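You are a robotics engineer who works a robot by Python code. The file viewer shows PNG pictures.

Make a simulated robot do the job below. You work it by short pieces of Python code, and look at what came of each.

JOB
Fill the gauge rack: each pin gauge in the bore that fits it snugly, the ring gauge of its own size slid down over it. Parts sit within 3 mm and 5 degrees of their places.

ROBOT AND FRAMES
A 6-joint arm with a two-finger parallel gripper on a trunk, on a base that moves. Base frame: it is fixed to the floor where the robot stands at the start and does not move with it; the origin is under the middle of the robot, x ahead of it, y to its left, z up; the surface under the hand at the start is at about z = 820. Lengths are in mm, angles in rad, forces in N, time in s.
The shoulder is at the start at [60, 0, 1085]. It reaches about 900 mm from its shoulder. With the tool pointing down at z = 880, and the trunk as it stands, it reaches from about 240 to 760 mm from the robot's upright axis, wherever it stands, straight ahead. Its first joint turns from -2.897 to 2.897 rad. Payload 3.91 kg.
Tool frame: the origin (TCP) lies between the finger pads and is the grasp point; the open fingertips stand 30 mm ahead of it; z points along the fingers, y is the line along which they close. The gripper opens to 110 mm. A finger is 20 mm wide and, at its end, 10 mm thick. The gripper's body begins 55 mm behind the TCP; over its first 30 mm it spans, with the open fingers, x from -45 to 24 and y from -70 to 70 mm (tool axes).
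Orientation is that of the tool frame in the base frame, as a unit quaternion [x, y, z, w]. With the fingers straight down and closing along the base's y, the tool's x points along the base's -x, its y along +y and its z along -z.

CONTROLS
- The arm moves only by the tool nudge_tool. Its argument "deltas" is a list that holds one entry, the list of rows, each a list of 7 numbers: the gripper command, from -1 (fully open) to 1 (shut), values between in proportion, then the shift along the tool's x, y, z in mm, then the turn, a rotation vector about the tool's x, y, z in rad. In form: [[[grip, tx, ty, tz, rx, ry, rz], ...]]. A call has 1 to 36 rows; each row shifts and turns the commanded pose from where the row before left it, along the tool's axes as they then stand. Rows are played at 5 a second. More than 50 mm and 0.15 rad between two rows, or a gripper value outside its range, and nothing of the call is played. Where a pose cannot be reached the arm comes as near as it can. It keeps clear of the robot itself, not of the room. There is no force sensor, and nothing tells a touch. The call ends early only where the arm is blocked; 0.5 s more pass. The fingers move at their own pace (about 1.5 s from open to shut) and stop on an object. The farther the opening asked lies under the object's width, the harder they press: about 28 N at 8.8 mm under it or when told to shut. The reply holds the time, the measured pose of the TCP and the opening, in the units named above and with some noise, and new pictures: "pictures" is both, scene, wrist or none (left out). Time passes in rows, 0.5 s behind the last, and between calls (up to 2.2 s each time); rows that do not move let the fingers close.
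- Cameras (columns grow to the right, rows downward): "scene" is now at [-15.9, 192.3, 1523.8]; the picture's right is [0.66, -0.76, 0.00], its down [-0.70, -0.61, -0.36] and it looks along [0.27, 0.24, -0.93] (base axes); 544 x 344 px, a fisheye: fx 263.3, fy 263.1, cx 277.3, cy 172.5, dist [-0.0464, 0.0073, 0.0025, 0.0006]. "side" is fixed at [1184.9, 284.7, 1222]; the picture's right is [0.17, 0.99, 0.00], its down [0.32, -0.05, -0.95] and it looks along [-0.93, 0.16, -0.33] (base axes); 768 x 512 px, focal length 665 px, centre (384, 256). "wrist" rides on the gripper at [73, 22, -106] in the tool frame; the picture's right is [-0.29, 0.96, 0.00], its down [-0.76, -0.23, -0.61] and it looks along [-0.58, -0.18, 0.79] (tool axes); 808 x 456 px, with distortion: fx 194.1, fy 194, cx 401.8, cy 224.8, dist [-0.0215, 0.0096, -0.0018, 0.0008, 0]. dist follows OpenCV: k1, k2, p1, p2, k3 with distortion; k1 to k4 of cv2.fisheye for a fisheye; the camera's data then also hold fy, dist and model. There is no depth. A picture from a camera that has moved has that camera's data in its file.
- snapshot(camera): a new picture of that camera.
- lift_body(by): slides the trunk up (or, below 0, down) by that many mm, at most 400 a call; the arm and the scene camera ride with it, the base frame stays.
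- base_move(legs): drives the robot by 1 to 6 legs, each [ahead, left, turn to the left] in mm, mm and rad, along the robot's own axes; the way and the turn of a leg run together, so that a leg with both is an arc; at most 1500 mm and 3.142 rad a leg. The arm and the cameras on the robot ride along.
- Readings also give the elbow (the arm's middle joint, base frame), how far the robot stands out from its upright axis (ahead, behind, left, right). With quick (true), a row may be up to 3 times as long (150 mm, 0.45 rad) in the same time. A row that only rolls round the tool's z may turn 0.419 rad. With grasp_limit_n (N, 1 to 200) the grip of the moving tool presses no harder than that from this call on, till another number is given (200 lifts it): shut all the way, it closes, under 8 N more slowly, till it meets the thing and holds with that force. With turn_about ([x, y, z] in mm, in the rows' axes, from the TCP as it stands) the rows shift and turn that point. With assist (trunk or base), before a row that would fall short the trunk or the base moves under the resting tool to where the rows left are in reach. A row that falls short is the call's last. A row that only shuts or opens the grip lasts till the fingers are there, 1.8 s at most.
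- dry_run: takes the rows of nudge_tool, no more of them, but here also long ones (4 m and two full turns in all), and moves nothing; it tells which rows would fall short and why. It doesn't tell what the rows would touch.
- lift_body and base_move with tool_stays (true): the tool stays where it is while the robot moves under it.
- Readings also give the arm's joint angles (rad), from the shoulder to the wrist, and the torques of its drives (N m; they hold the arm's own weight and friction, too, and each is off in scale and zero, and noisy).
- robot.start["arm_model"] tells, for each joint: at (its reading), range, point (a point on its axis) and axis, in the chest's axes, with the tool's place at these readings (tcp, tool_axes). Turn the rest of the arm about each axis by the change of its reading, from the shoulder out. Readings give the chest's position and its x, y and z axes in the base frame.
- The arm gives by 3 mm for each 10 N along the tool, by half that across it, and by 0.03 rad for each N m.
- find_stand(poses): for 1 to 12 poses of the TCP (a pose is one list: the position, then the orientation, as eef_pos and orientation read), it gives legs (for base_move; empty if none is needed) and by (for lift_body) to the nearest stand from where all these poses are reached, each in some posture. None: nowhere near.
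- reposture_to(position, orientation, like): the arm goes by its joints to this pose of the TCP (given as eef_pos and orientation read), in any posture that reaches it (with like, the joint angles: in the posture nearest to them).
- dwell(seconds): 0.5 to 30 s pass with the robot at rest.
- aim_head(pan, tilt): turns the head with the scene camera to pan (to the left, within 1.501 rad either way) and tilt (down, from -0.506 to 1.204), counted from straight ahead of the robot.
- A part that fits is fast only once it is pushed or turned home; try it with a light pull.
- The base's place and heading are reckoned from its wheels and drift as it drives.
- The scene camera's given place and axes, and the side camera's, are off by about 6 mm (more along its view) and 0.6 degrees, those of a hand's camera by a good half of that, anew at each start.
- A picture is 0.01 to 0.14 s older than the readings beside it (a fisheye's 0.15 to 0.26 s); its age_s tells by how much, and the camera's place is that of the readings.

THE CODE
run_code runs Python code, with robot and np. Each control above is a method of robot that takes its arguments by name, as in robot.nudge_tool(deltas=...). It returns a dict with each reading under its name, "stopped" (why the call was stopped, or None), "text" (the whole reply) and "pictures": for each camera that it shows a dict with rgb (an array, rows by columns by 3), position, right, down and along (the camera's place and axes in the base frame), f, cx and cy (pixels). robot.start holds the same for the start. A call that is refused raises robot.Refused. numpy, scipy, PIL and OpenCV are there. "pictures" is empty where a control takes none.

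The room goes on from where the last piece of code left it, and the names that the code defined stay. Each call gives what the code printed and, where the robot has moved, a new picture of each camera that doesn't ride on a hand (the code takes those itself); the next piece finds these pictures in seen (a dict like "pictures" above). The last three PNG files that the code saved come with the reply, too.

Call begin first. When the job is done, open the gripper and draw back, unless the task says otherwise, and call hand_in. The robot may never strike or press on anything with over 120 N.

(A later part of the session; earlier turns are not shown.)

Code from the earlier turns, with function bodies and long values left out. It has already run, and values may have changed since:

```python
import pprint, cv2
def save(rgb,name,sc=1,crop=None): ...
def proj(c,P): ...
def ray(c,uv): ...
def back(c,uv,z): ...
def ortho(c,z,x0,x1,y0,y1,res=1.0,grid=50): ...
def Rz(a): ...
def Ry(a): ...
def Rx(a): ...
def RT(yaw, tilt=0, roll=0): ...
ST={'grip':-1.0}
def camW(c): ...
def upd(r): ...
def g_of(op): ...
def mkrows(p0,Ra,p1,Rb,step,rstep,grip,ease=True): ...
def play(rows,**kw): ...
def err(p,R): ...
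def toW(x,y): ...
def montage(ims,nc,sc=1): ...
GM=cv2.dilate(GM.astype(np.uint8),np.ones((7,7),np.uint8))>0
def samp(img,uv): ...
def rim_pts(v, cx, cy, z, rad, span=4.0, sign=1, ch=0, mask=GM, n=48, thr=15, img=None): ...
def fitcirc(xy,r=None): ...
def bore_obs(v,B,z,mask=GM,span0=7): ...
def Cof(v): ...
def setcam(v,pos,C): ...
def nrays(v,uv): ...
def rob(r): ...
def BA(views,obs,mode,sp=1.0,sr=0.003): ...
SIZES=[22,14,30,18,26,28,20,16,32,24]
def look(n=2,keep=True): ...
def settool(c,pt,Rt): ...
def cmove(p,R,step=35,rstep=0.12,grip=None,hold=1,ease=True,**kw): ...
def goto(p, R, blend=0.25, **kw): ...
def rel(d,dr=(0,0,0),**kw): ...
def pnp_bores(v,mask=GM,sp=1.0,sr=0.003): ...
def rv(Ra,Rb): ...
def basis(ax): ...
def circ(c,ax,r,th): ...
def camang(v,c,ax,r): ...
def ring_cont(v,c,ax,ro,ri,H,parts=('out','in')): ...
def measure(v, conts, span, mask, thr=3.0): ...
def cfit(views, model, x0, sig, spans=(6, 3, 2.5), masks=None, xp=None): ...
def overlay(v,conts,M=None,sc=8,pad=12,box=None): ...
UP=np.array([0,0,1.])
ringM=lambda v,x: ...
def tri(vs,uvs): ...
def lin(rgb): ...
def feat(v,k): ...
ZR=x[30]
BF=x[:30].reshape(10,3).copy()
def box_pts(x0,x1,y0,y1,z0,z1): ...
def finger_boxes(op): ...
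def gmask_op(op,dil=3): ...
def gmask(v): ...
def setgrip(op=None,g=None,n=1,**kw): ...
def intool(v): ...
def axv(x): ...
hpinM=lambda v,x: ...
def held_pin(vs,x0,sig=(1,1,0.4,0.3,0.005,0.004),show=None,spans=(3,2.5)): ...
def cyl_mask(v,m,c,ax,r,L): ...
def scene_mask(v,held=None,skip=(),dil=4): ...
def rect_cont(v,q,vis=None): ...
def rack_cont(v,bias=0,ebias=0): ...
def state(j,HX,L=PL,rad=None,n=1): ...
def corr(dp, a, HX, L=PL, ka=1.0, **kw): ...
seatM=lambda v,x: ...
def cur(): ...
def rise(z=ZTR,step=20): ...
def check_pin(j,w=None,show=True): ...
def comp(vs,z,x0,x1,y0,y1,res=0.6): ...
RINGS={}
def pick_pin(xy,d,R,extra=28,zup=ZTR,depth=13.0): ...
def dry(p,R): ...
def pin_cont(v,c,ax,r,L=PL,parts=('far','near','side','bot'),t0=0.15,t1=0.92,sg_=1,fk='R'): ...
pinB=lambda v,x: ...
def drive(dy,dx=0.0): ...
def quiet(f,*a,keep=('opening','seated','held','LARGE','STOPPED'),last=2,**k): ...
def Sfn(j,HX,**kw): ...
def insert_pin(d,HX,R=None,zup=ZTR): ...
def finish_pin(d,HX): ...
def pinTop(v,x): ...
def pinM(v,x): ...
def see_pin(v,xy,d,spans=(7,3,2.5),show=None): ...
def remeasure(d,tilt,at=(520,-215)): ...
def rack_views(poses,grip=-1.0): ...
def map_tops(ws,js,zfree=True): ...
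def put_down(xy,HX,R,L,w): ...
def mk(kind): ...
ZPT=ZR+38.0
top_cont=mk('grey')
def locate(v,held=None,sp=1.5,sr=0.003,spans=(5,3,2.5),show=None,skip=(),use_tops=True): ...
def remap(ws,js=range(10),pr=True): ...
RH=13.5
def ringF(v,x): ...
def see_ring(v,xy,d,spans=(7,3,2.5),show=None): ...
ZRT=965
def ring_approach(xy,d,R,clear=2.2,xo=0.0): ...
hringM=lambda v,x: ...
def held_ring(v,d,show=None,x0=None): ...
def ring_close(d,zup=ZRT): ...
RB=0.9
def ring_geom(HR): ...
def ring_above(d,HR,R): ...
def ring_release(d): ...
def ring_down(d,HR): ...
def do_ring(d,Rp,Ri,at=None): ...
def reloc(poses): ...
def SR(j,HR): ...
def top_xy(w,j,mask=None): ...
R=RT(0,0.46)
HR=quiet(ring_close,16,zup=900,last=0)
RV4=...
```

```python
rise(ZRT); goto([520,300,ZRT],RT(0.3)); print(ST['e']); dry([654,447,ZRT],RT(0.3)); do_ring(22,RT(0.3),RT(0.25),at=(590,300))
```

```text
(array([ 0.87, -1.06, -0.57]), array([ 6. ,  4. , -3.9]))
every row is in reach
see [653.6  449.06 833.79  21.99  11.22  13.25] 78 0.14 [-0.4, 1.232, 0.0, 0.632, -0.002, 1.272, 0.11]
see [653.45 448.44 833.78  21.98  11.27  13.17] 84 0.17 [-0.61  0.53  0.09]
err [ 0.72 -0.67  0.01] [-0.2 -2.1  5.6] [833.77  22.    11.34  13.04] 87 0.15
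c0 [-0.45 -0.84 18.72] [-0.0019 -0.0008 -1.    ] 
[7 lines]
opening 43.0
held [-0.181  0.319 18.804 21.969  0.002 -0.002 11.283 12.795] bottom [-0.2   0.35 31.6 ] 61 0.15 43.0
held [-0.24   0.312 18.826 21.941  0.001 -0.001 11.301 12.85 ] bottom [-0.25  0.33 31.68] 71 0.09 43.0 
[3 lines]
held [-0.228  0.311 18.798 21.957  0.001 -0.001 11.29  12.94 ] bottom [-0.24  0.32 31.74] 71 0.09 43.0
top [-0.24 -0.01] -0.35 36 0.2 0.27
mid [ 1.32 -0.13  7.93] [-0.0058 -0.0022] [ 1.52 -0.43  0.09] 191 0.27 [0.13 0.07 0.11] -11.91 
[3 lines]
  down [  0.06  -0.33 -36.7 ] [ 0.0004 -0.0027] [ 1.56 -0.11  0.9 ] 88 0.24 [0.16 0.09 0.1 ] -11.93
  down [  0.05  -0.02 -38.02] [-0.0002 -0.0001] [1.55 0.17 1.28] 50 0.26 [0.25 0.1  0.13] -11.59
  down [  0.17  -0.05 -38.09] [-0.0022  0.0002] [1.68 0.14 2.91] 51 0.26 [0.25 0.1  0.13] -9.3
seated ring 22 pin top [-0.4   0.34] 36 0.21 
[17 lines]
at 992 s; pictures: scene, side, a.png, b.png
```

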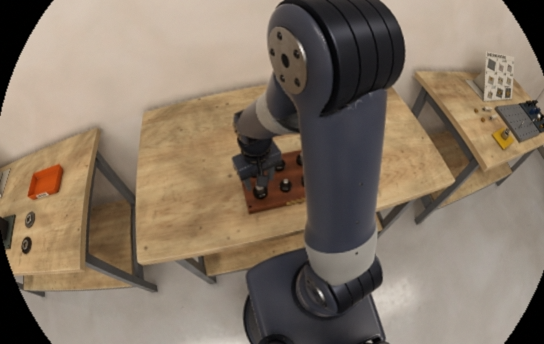

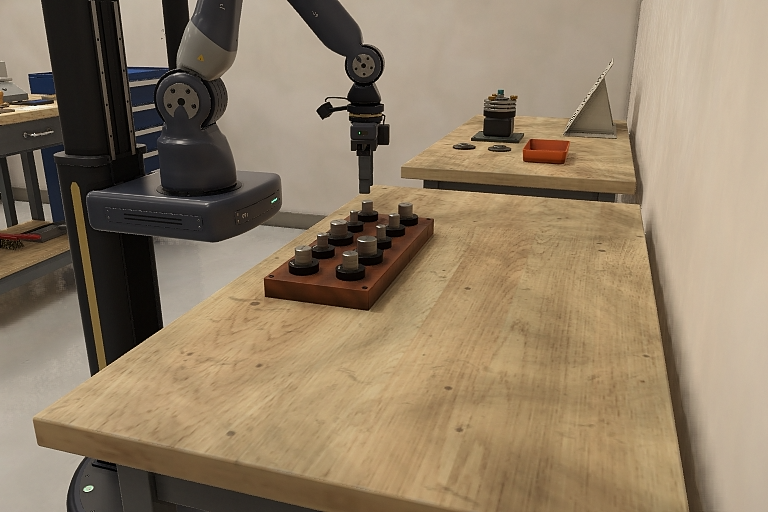

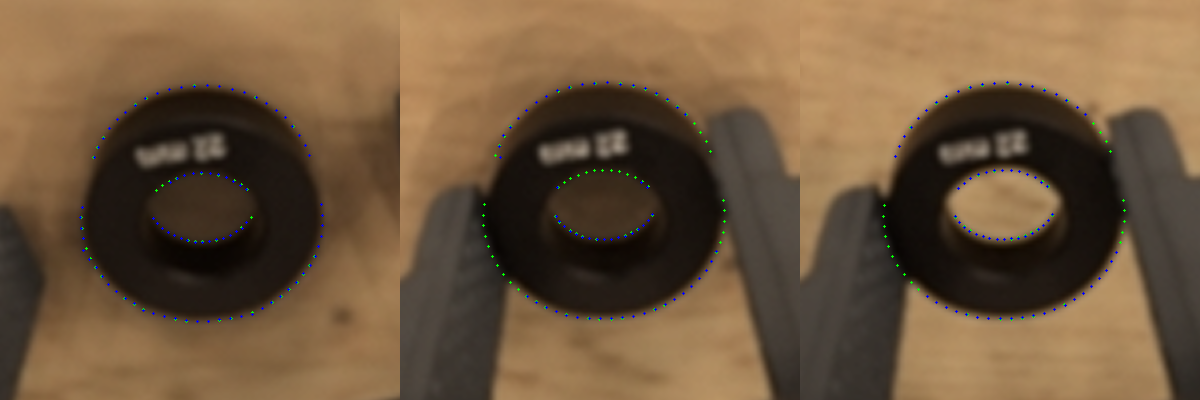

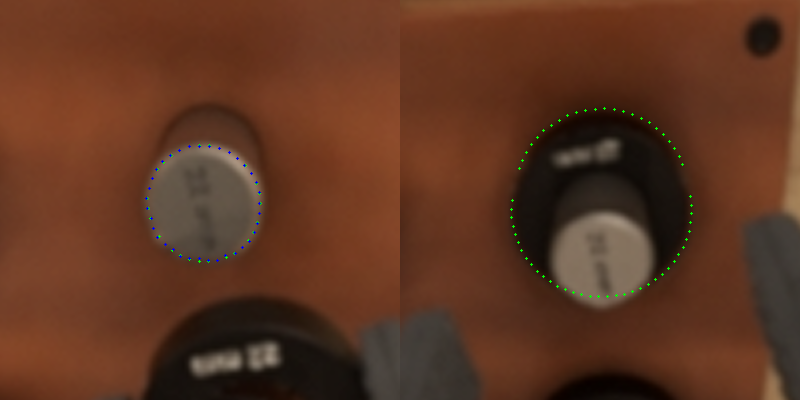

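```python
rise(990); FV=[]
for p,R in [([450,250,985],RT(0)),([450,125,985],RT(0)),([450,10,985],RT(0)),([420,60,985],RT(-1.2)),([420,190,985],RT(1.2)),([400,200,990],RT(0,0.3)),([400,50,990],RT(0,0.3))]:
    goto(p,R,grip=-1.0); FV.append(locate(look(3)))
measure.__defaults__=(1.5,)
for j in range(10):
    d=SIZES[j]; c=np.array([*BF[j,:2],ZPT]); vs=[w for w in FV if (w['position']-c)[2]>0.6*np.linalg.norm(w['position']-c)]
    x,inf=cfit(vs,top_cont,[*c,d/2-0.5],[3,3,3,0.5],spans=(4,3,2.5))
    def rm(v,y): return ring_cont(v,y[:3],UP,y[3],d/2,12.8,parts=('out',))
    ms=[]
    for w in vs:
        m=np.zeros(GM.shape,np.uint8)
        for k in range(10): cyl_mask(w,m,np.array([*BF[k,:2],ZPT]),UP,SIZES[k]/2+2,26)
        ms.append((cv2.dilate(m,np.ones((5,5),np.uint8))>0)|gmask(w))
    y,inf2=cfit(vs,rm,[*BF[j,:2],ZR+RH,d/2+11],[3,3,3,0.1],spans=(4,3,2.5),masks=ms)
    print(d,'pin top off/height',(x[:3]-[*BF[j,:2],ZR]).round(1),inf['n'],inf['rms'],'| ring off/top',(y[:3]-[*BF[j,:2],ZR]).round(1),'OD',(2*y[3]).round(1),inf2['n'],inf2['rms'])
save(FV[1]['rgb'],'a.png',3,crop=(130,0,730,260)); save(FV[5]['rgb'],'b.png',2,crop=(0,0,808,260))
goto([400,185,1120],RT(0)); r=upd(robot.dwell(seconds=2)); print(r['opening'],r['eef_pos'])
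sv=look(4,keep=False); sd_=np.mean([robot.snapshot(camera='side')['pictures']['side']['rgb'] for i in range(3)],0).astype(np.uint8); save(sd_,'c.png',6,crop=(250,185,450,320))
```

```text
22 pin top off/height [-0.2  0.2 37.8] 126 0.28 | ring off/top [-0.3 -0.1 14.6] OD 44.2 169 0.3
14 pin top off/height [-0.3  0.  37.8] 180 0.35 | ring off/top [ 0.  -0.1 14. ] OD 36.3 250 0.25
30 pin top off/height [-0.3  0.3 37.7] 245 0.35 | ring off/top [-0.2  0.5 14.2] OD 52.4 312 0.39
18 pin top off/height [ 0.1  0.7 37.9] 216 0.31 | ring off/top [ 0.5  0.7 14. ] OD 40.3 285 0.25
26 pin top off/height [-0.2  0.3 38.1] 144 0.32 | ring off/top [ 0.3  0.4 14.1] OD 48.2 168 0.29
28 pin top off/height [-0.  -0.3 37.9] 170 0.33 | ring off/top [ 0.5 -0.3 13.6] OD 50.1 201 0.23
20 pin top off/height [-0.2  0.4 38. ] 216 0.2 | ring off/top [ 0.2  0.5 14. ] OD 42.2 260 0.2
16 pin top off/height [-0.5 -0.1 38.1] 242 0.2 | ring off/top [-0.1 -0.3 14.1] OD 38.2 304 0.18
32 pin top off/height [ 0.1  0.6 38.2] 252 0.29 | ring off/top [ 0.6  0.6 14. ] OD 54.2 267 0.23
24 pin top off/height [-0.1  0.7 38. ] 144 0.21 | ring off/top [ 0.4  1.  14.4] OD 46.3 159 0.2
110.1 [19.7, 440.6, 1117.6]
at 1018 s; pictures: scene, side, a.png, b.png, c.png
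```

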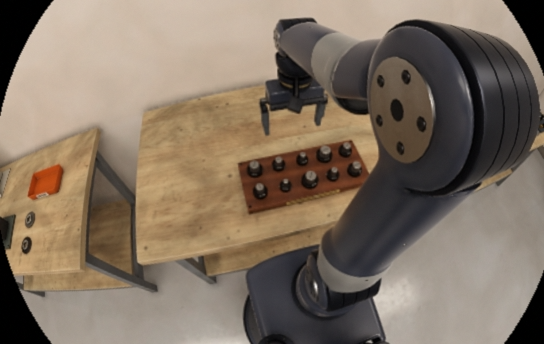

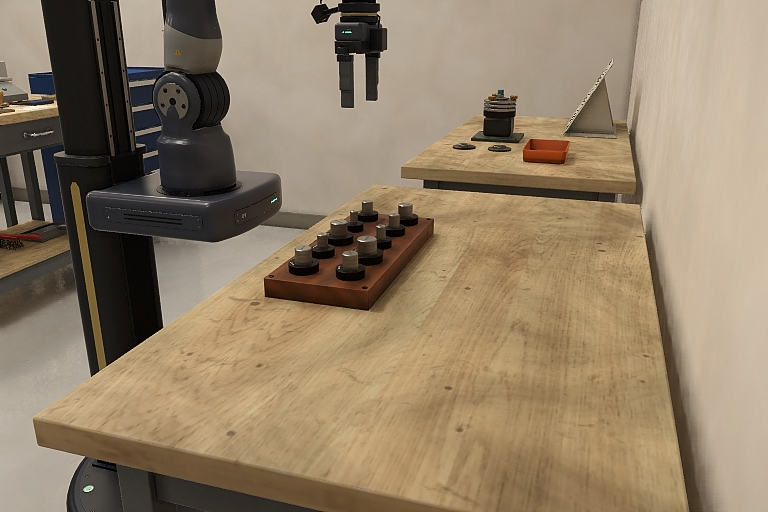

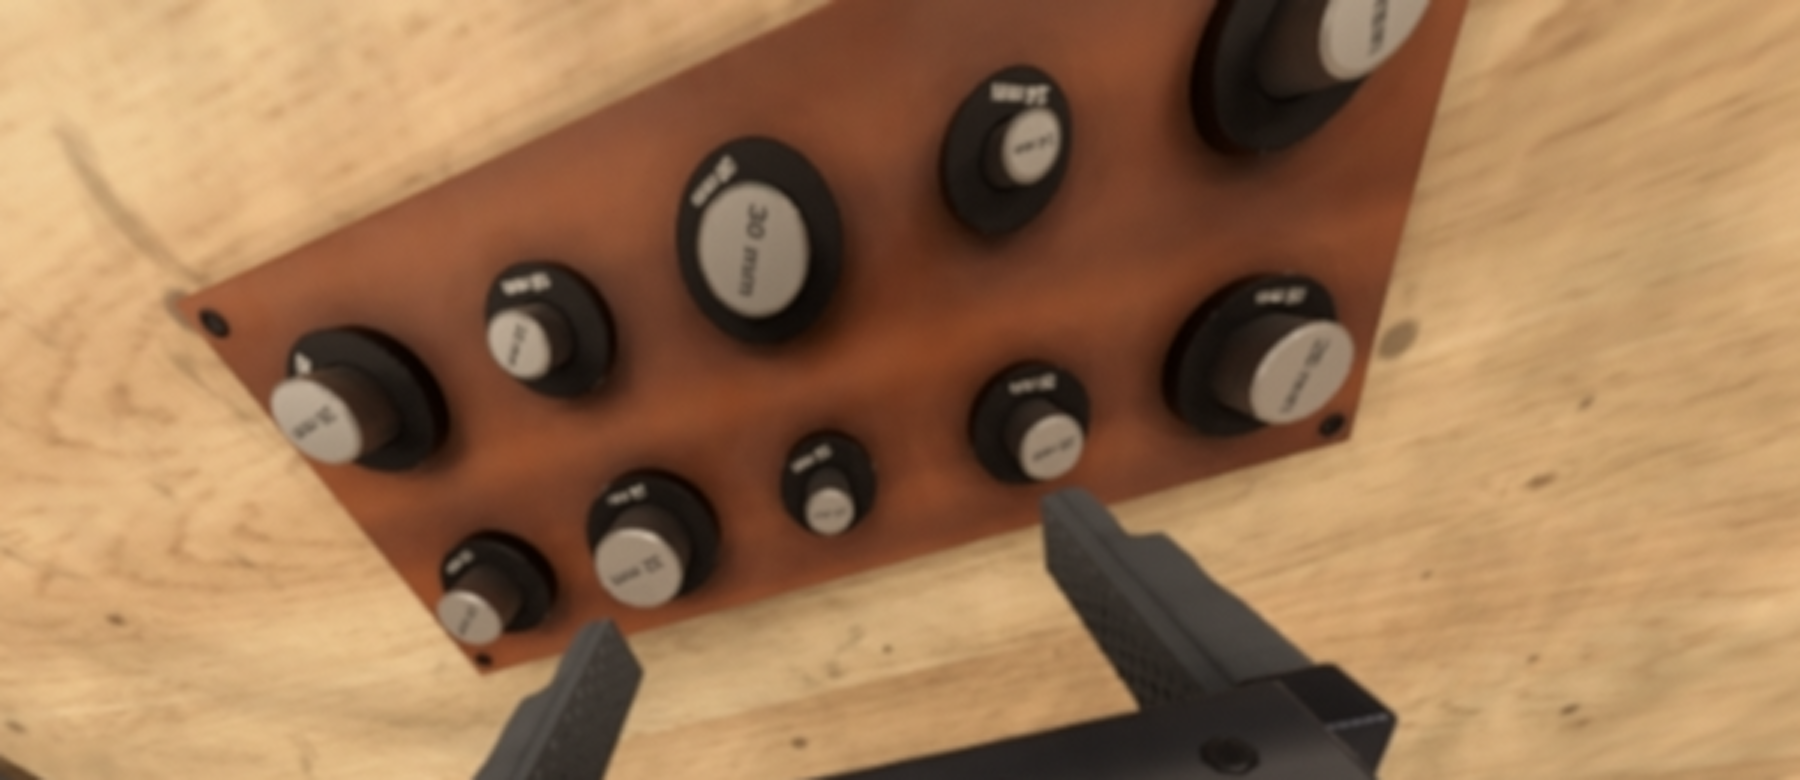

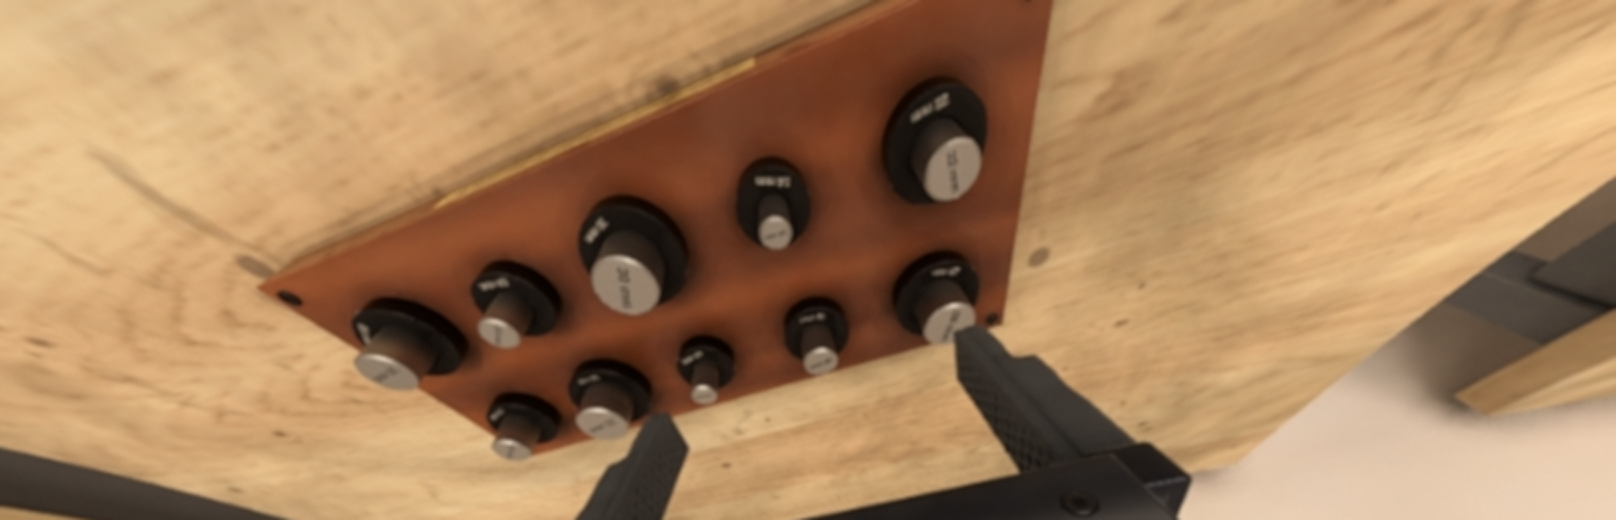

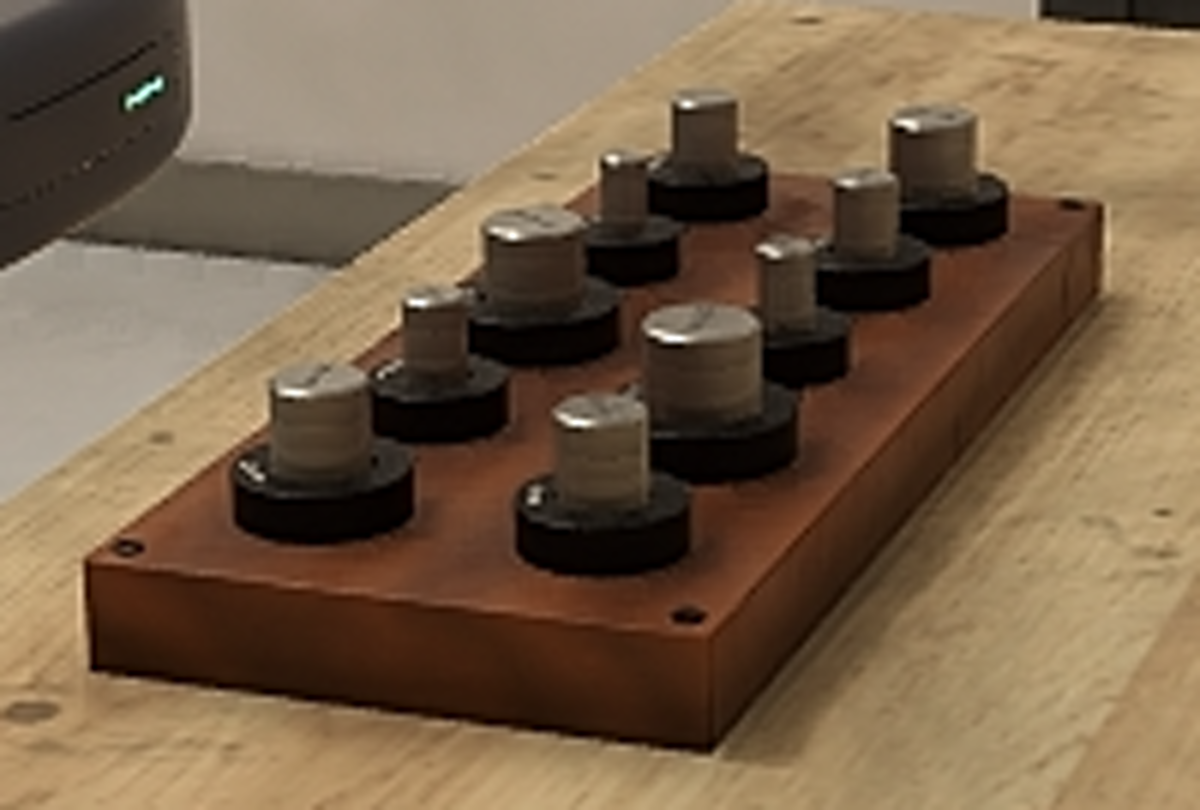

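Request:
hand_in()

```text
Handed in.
```

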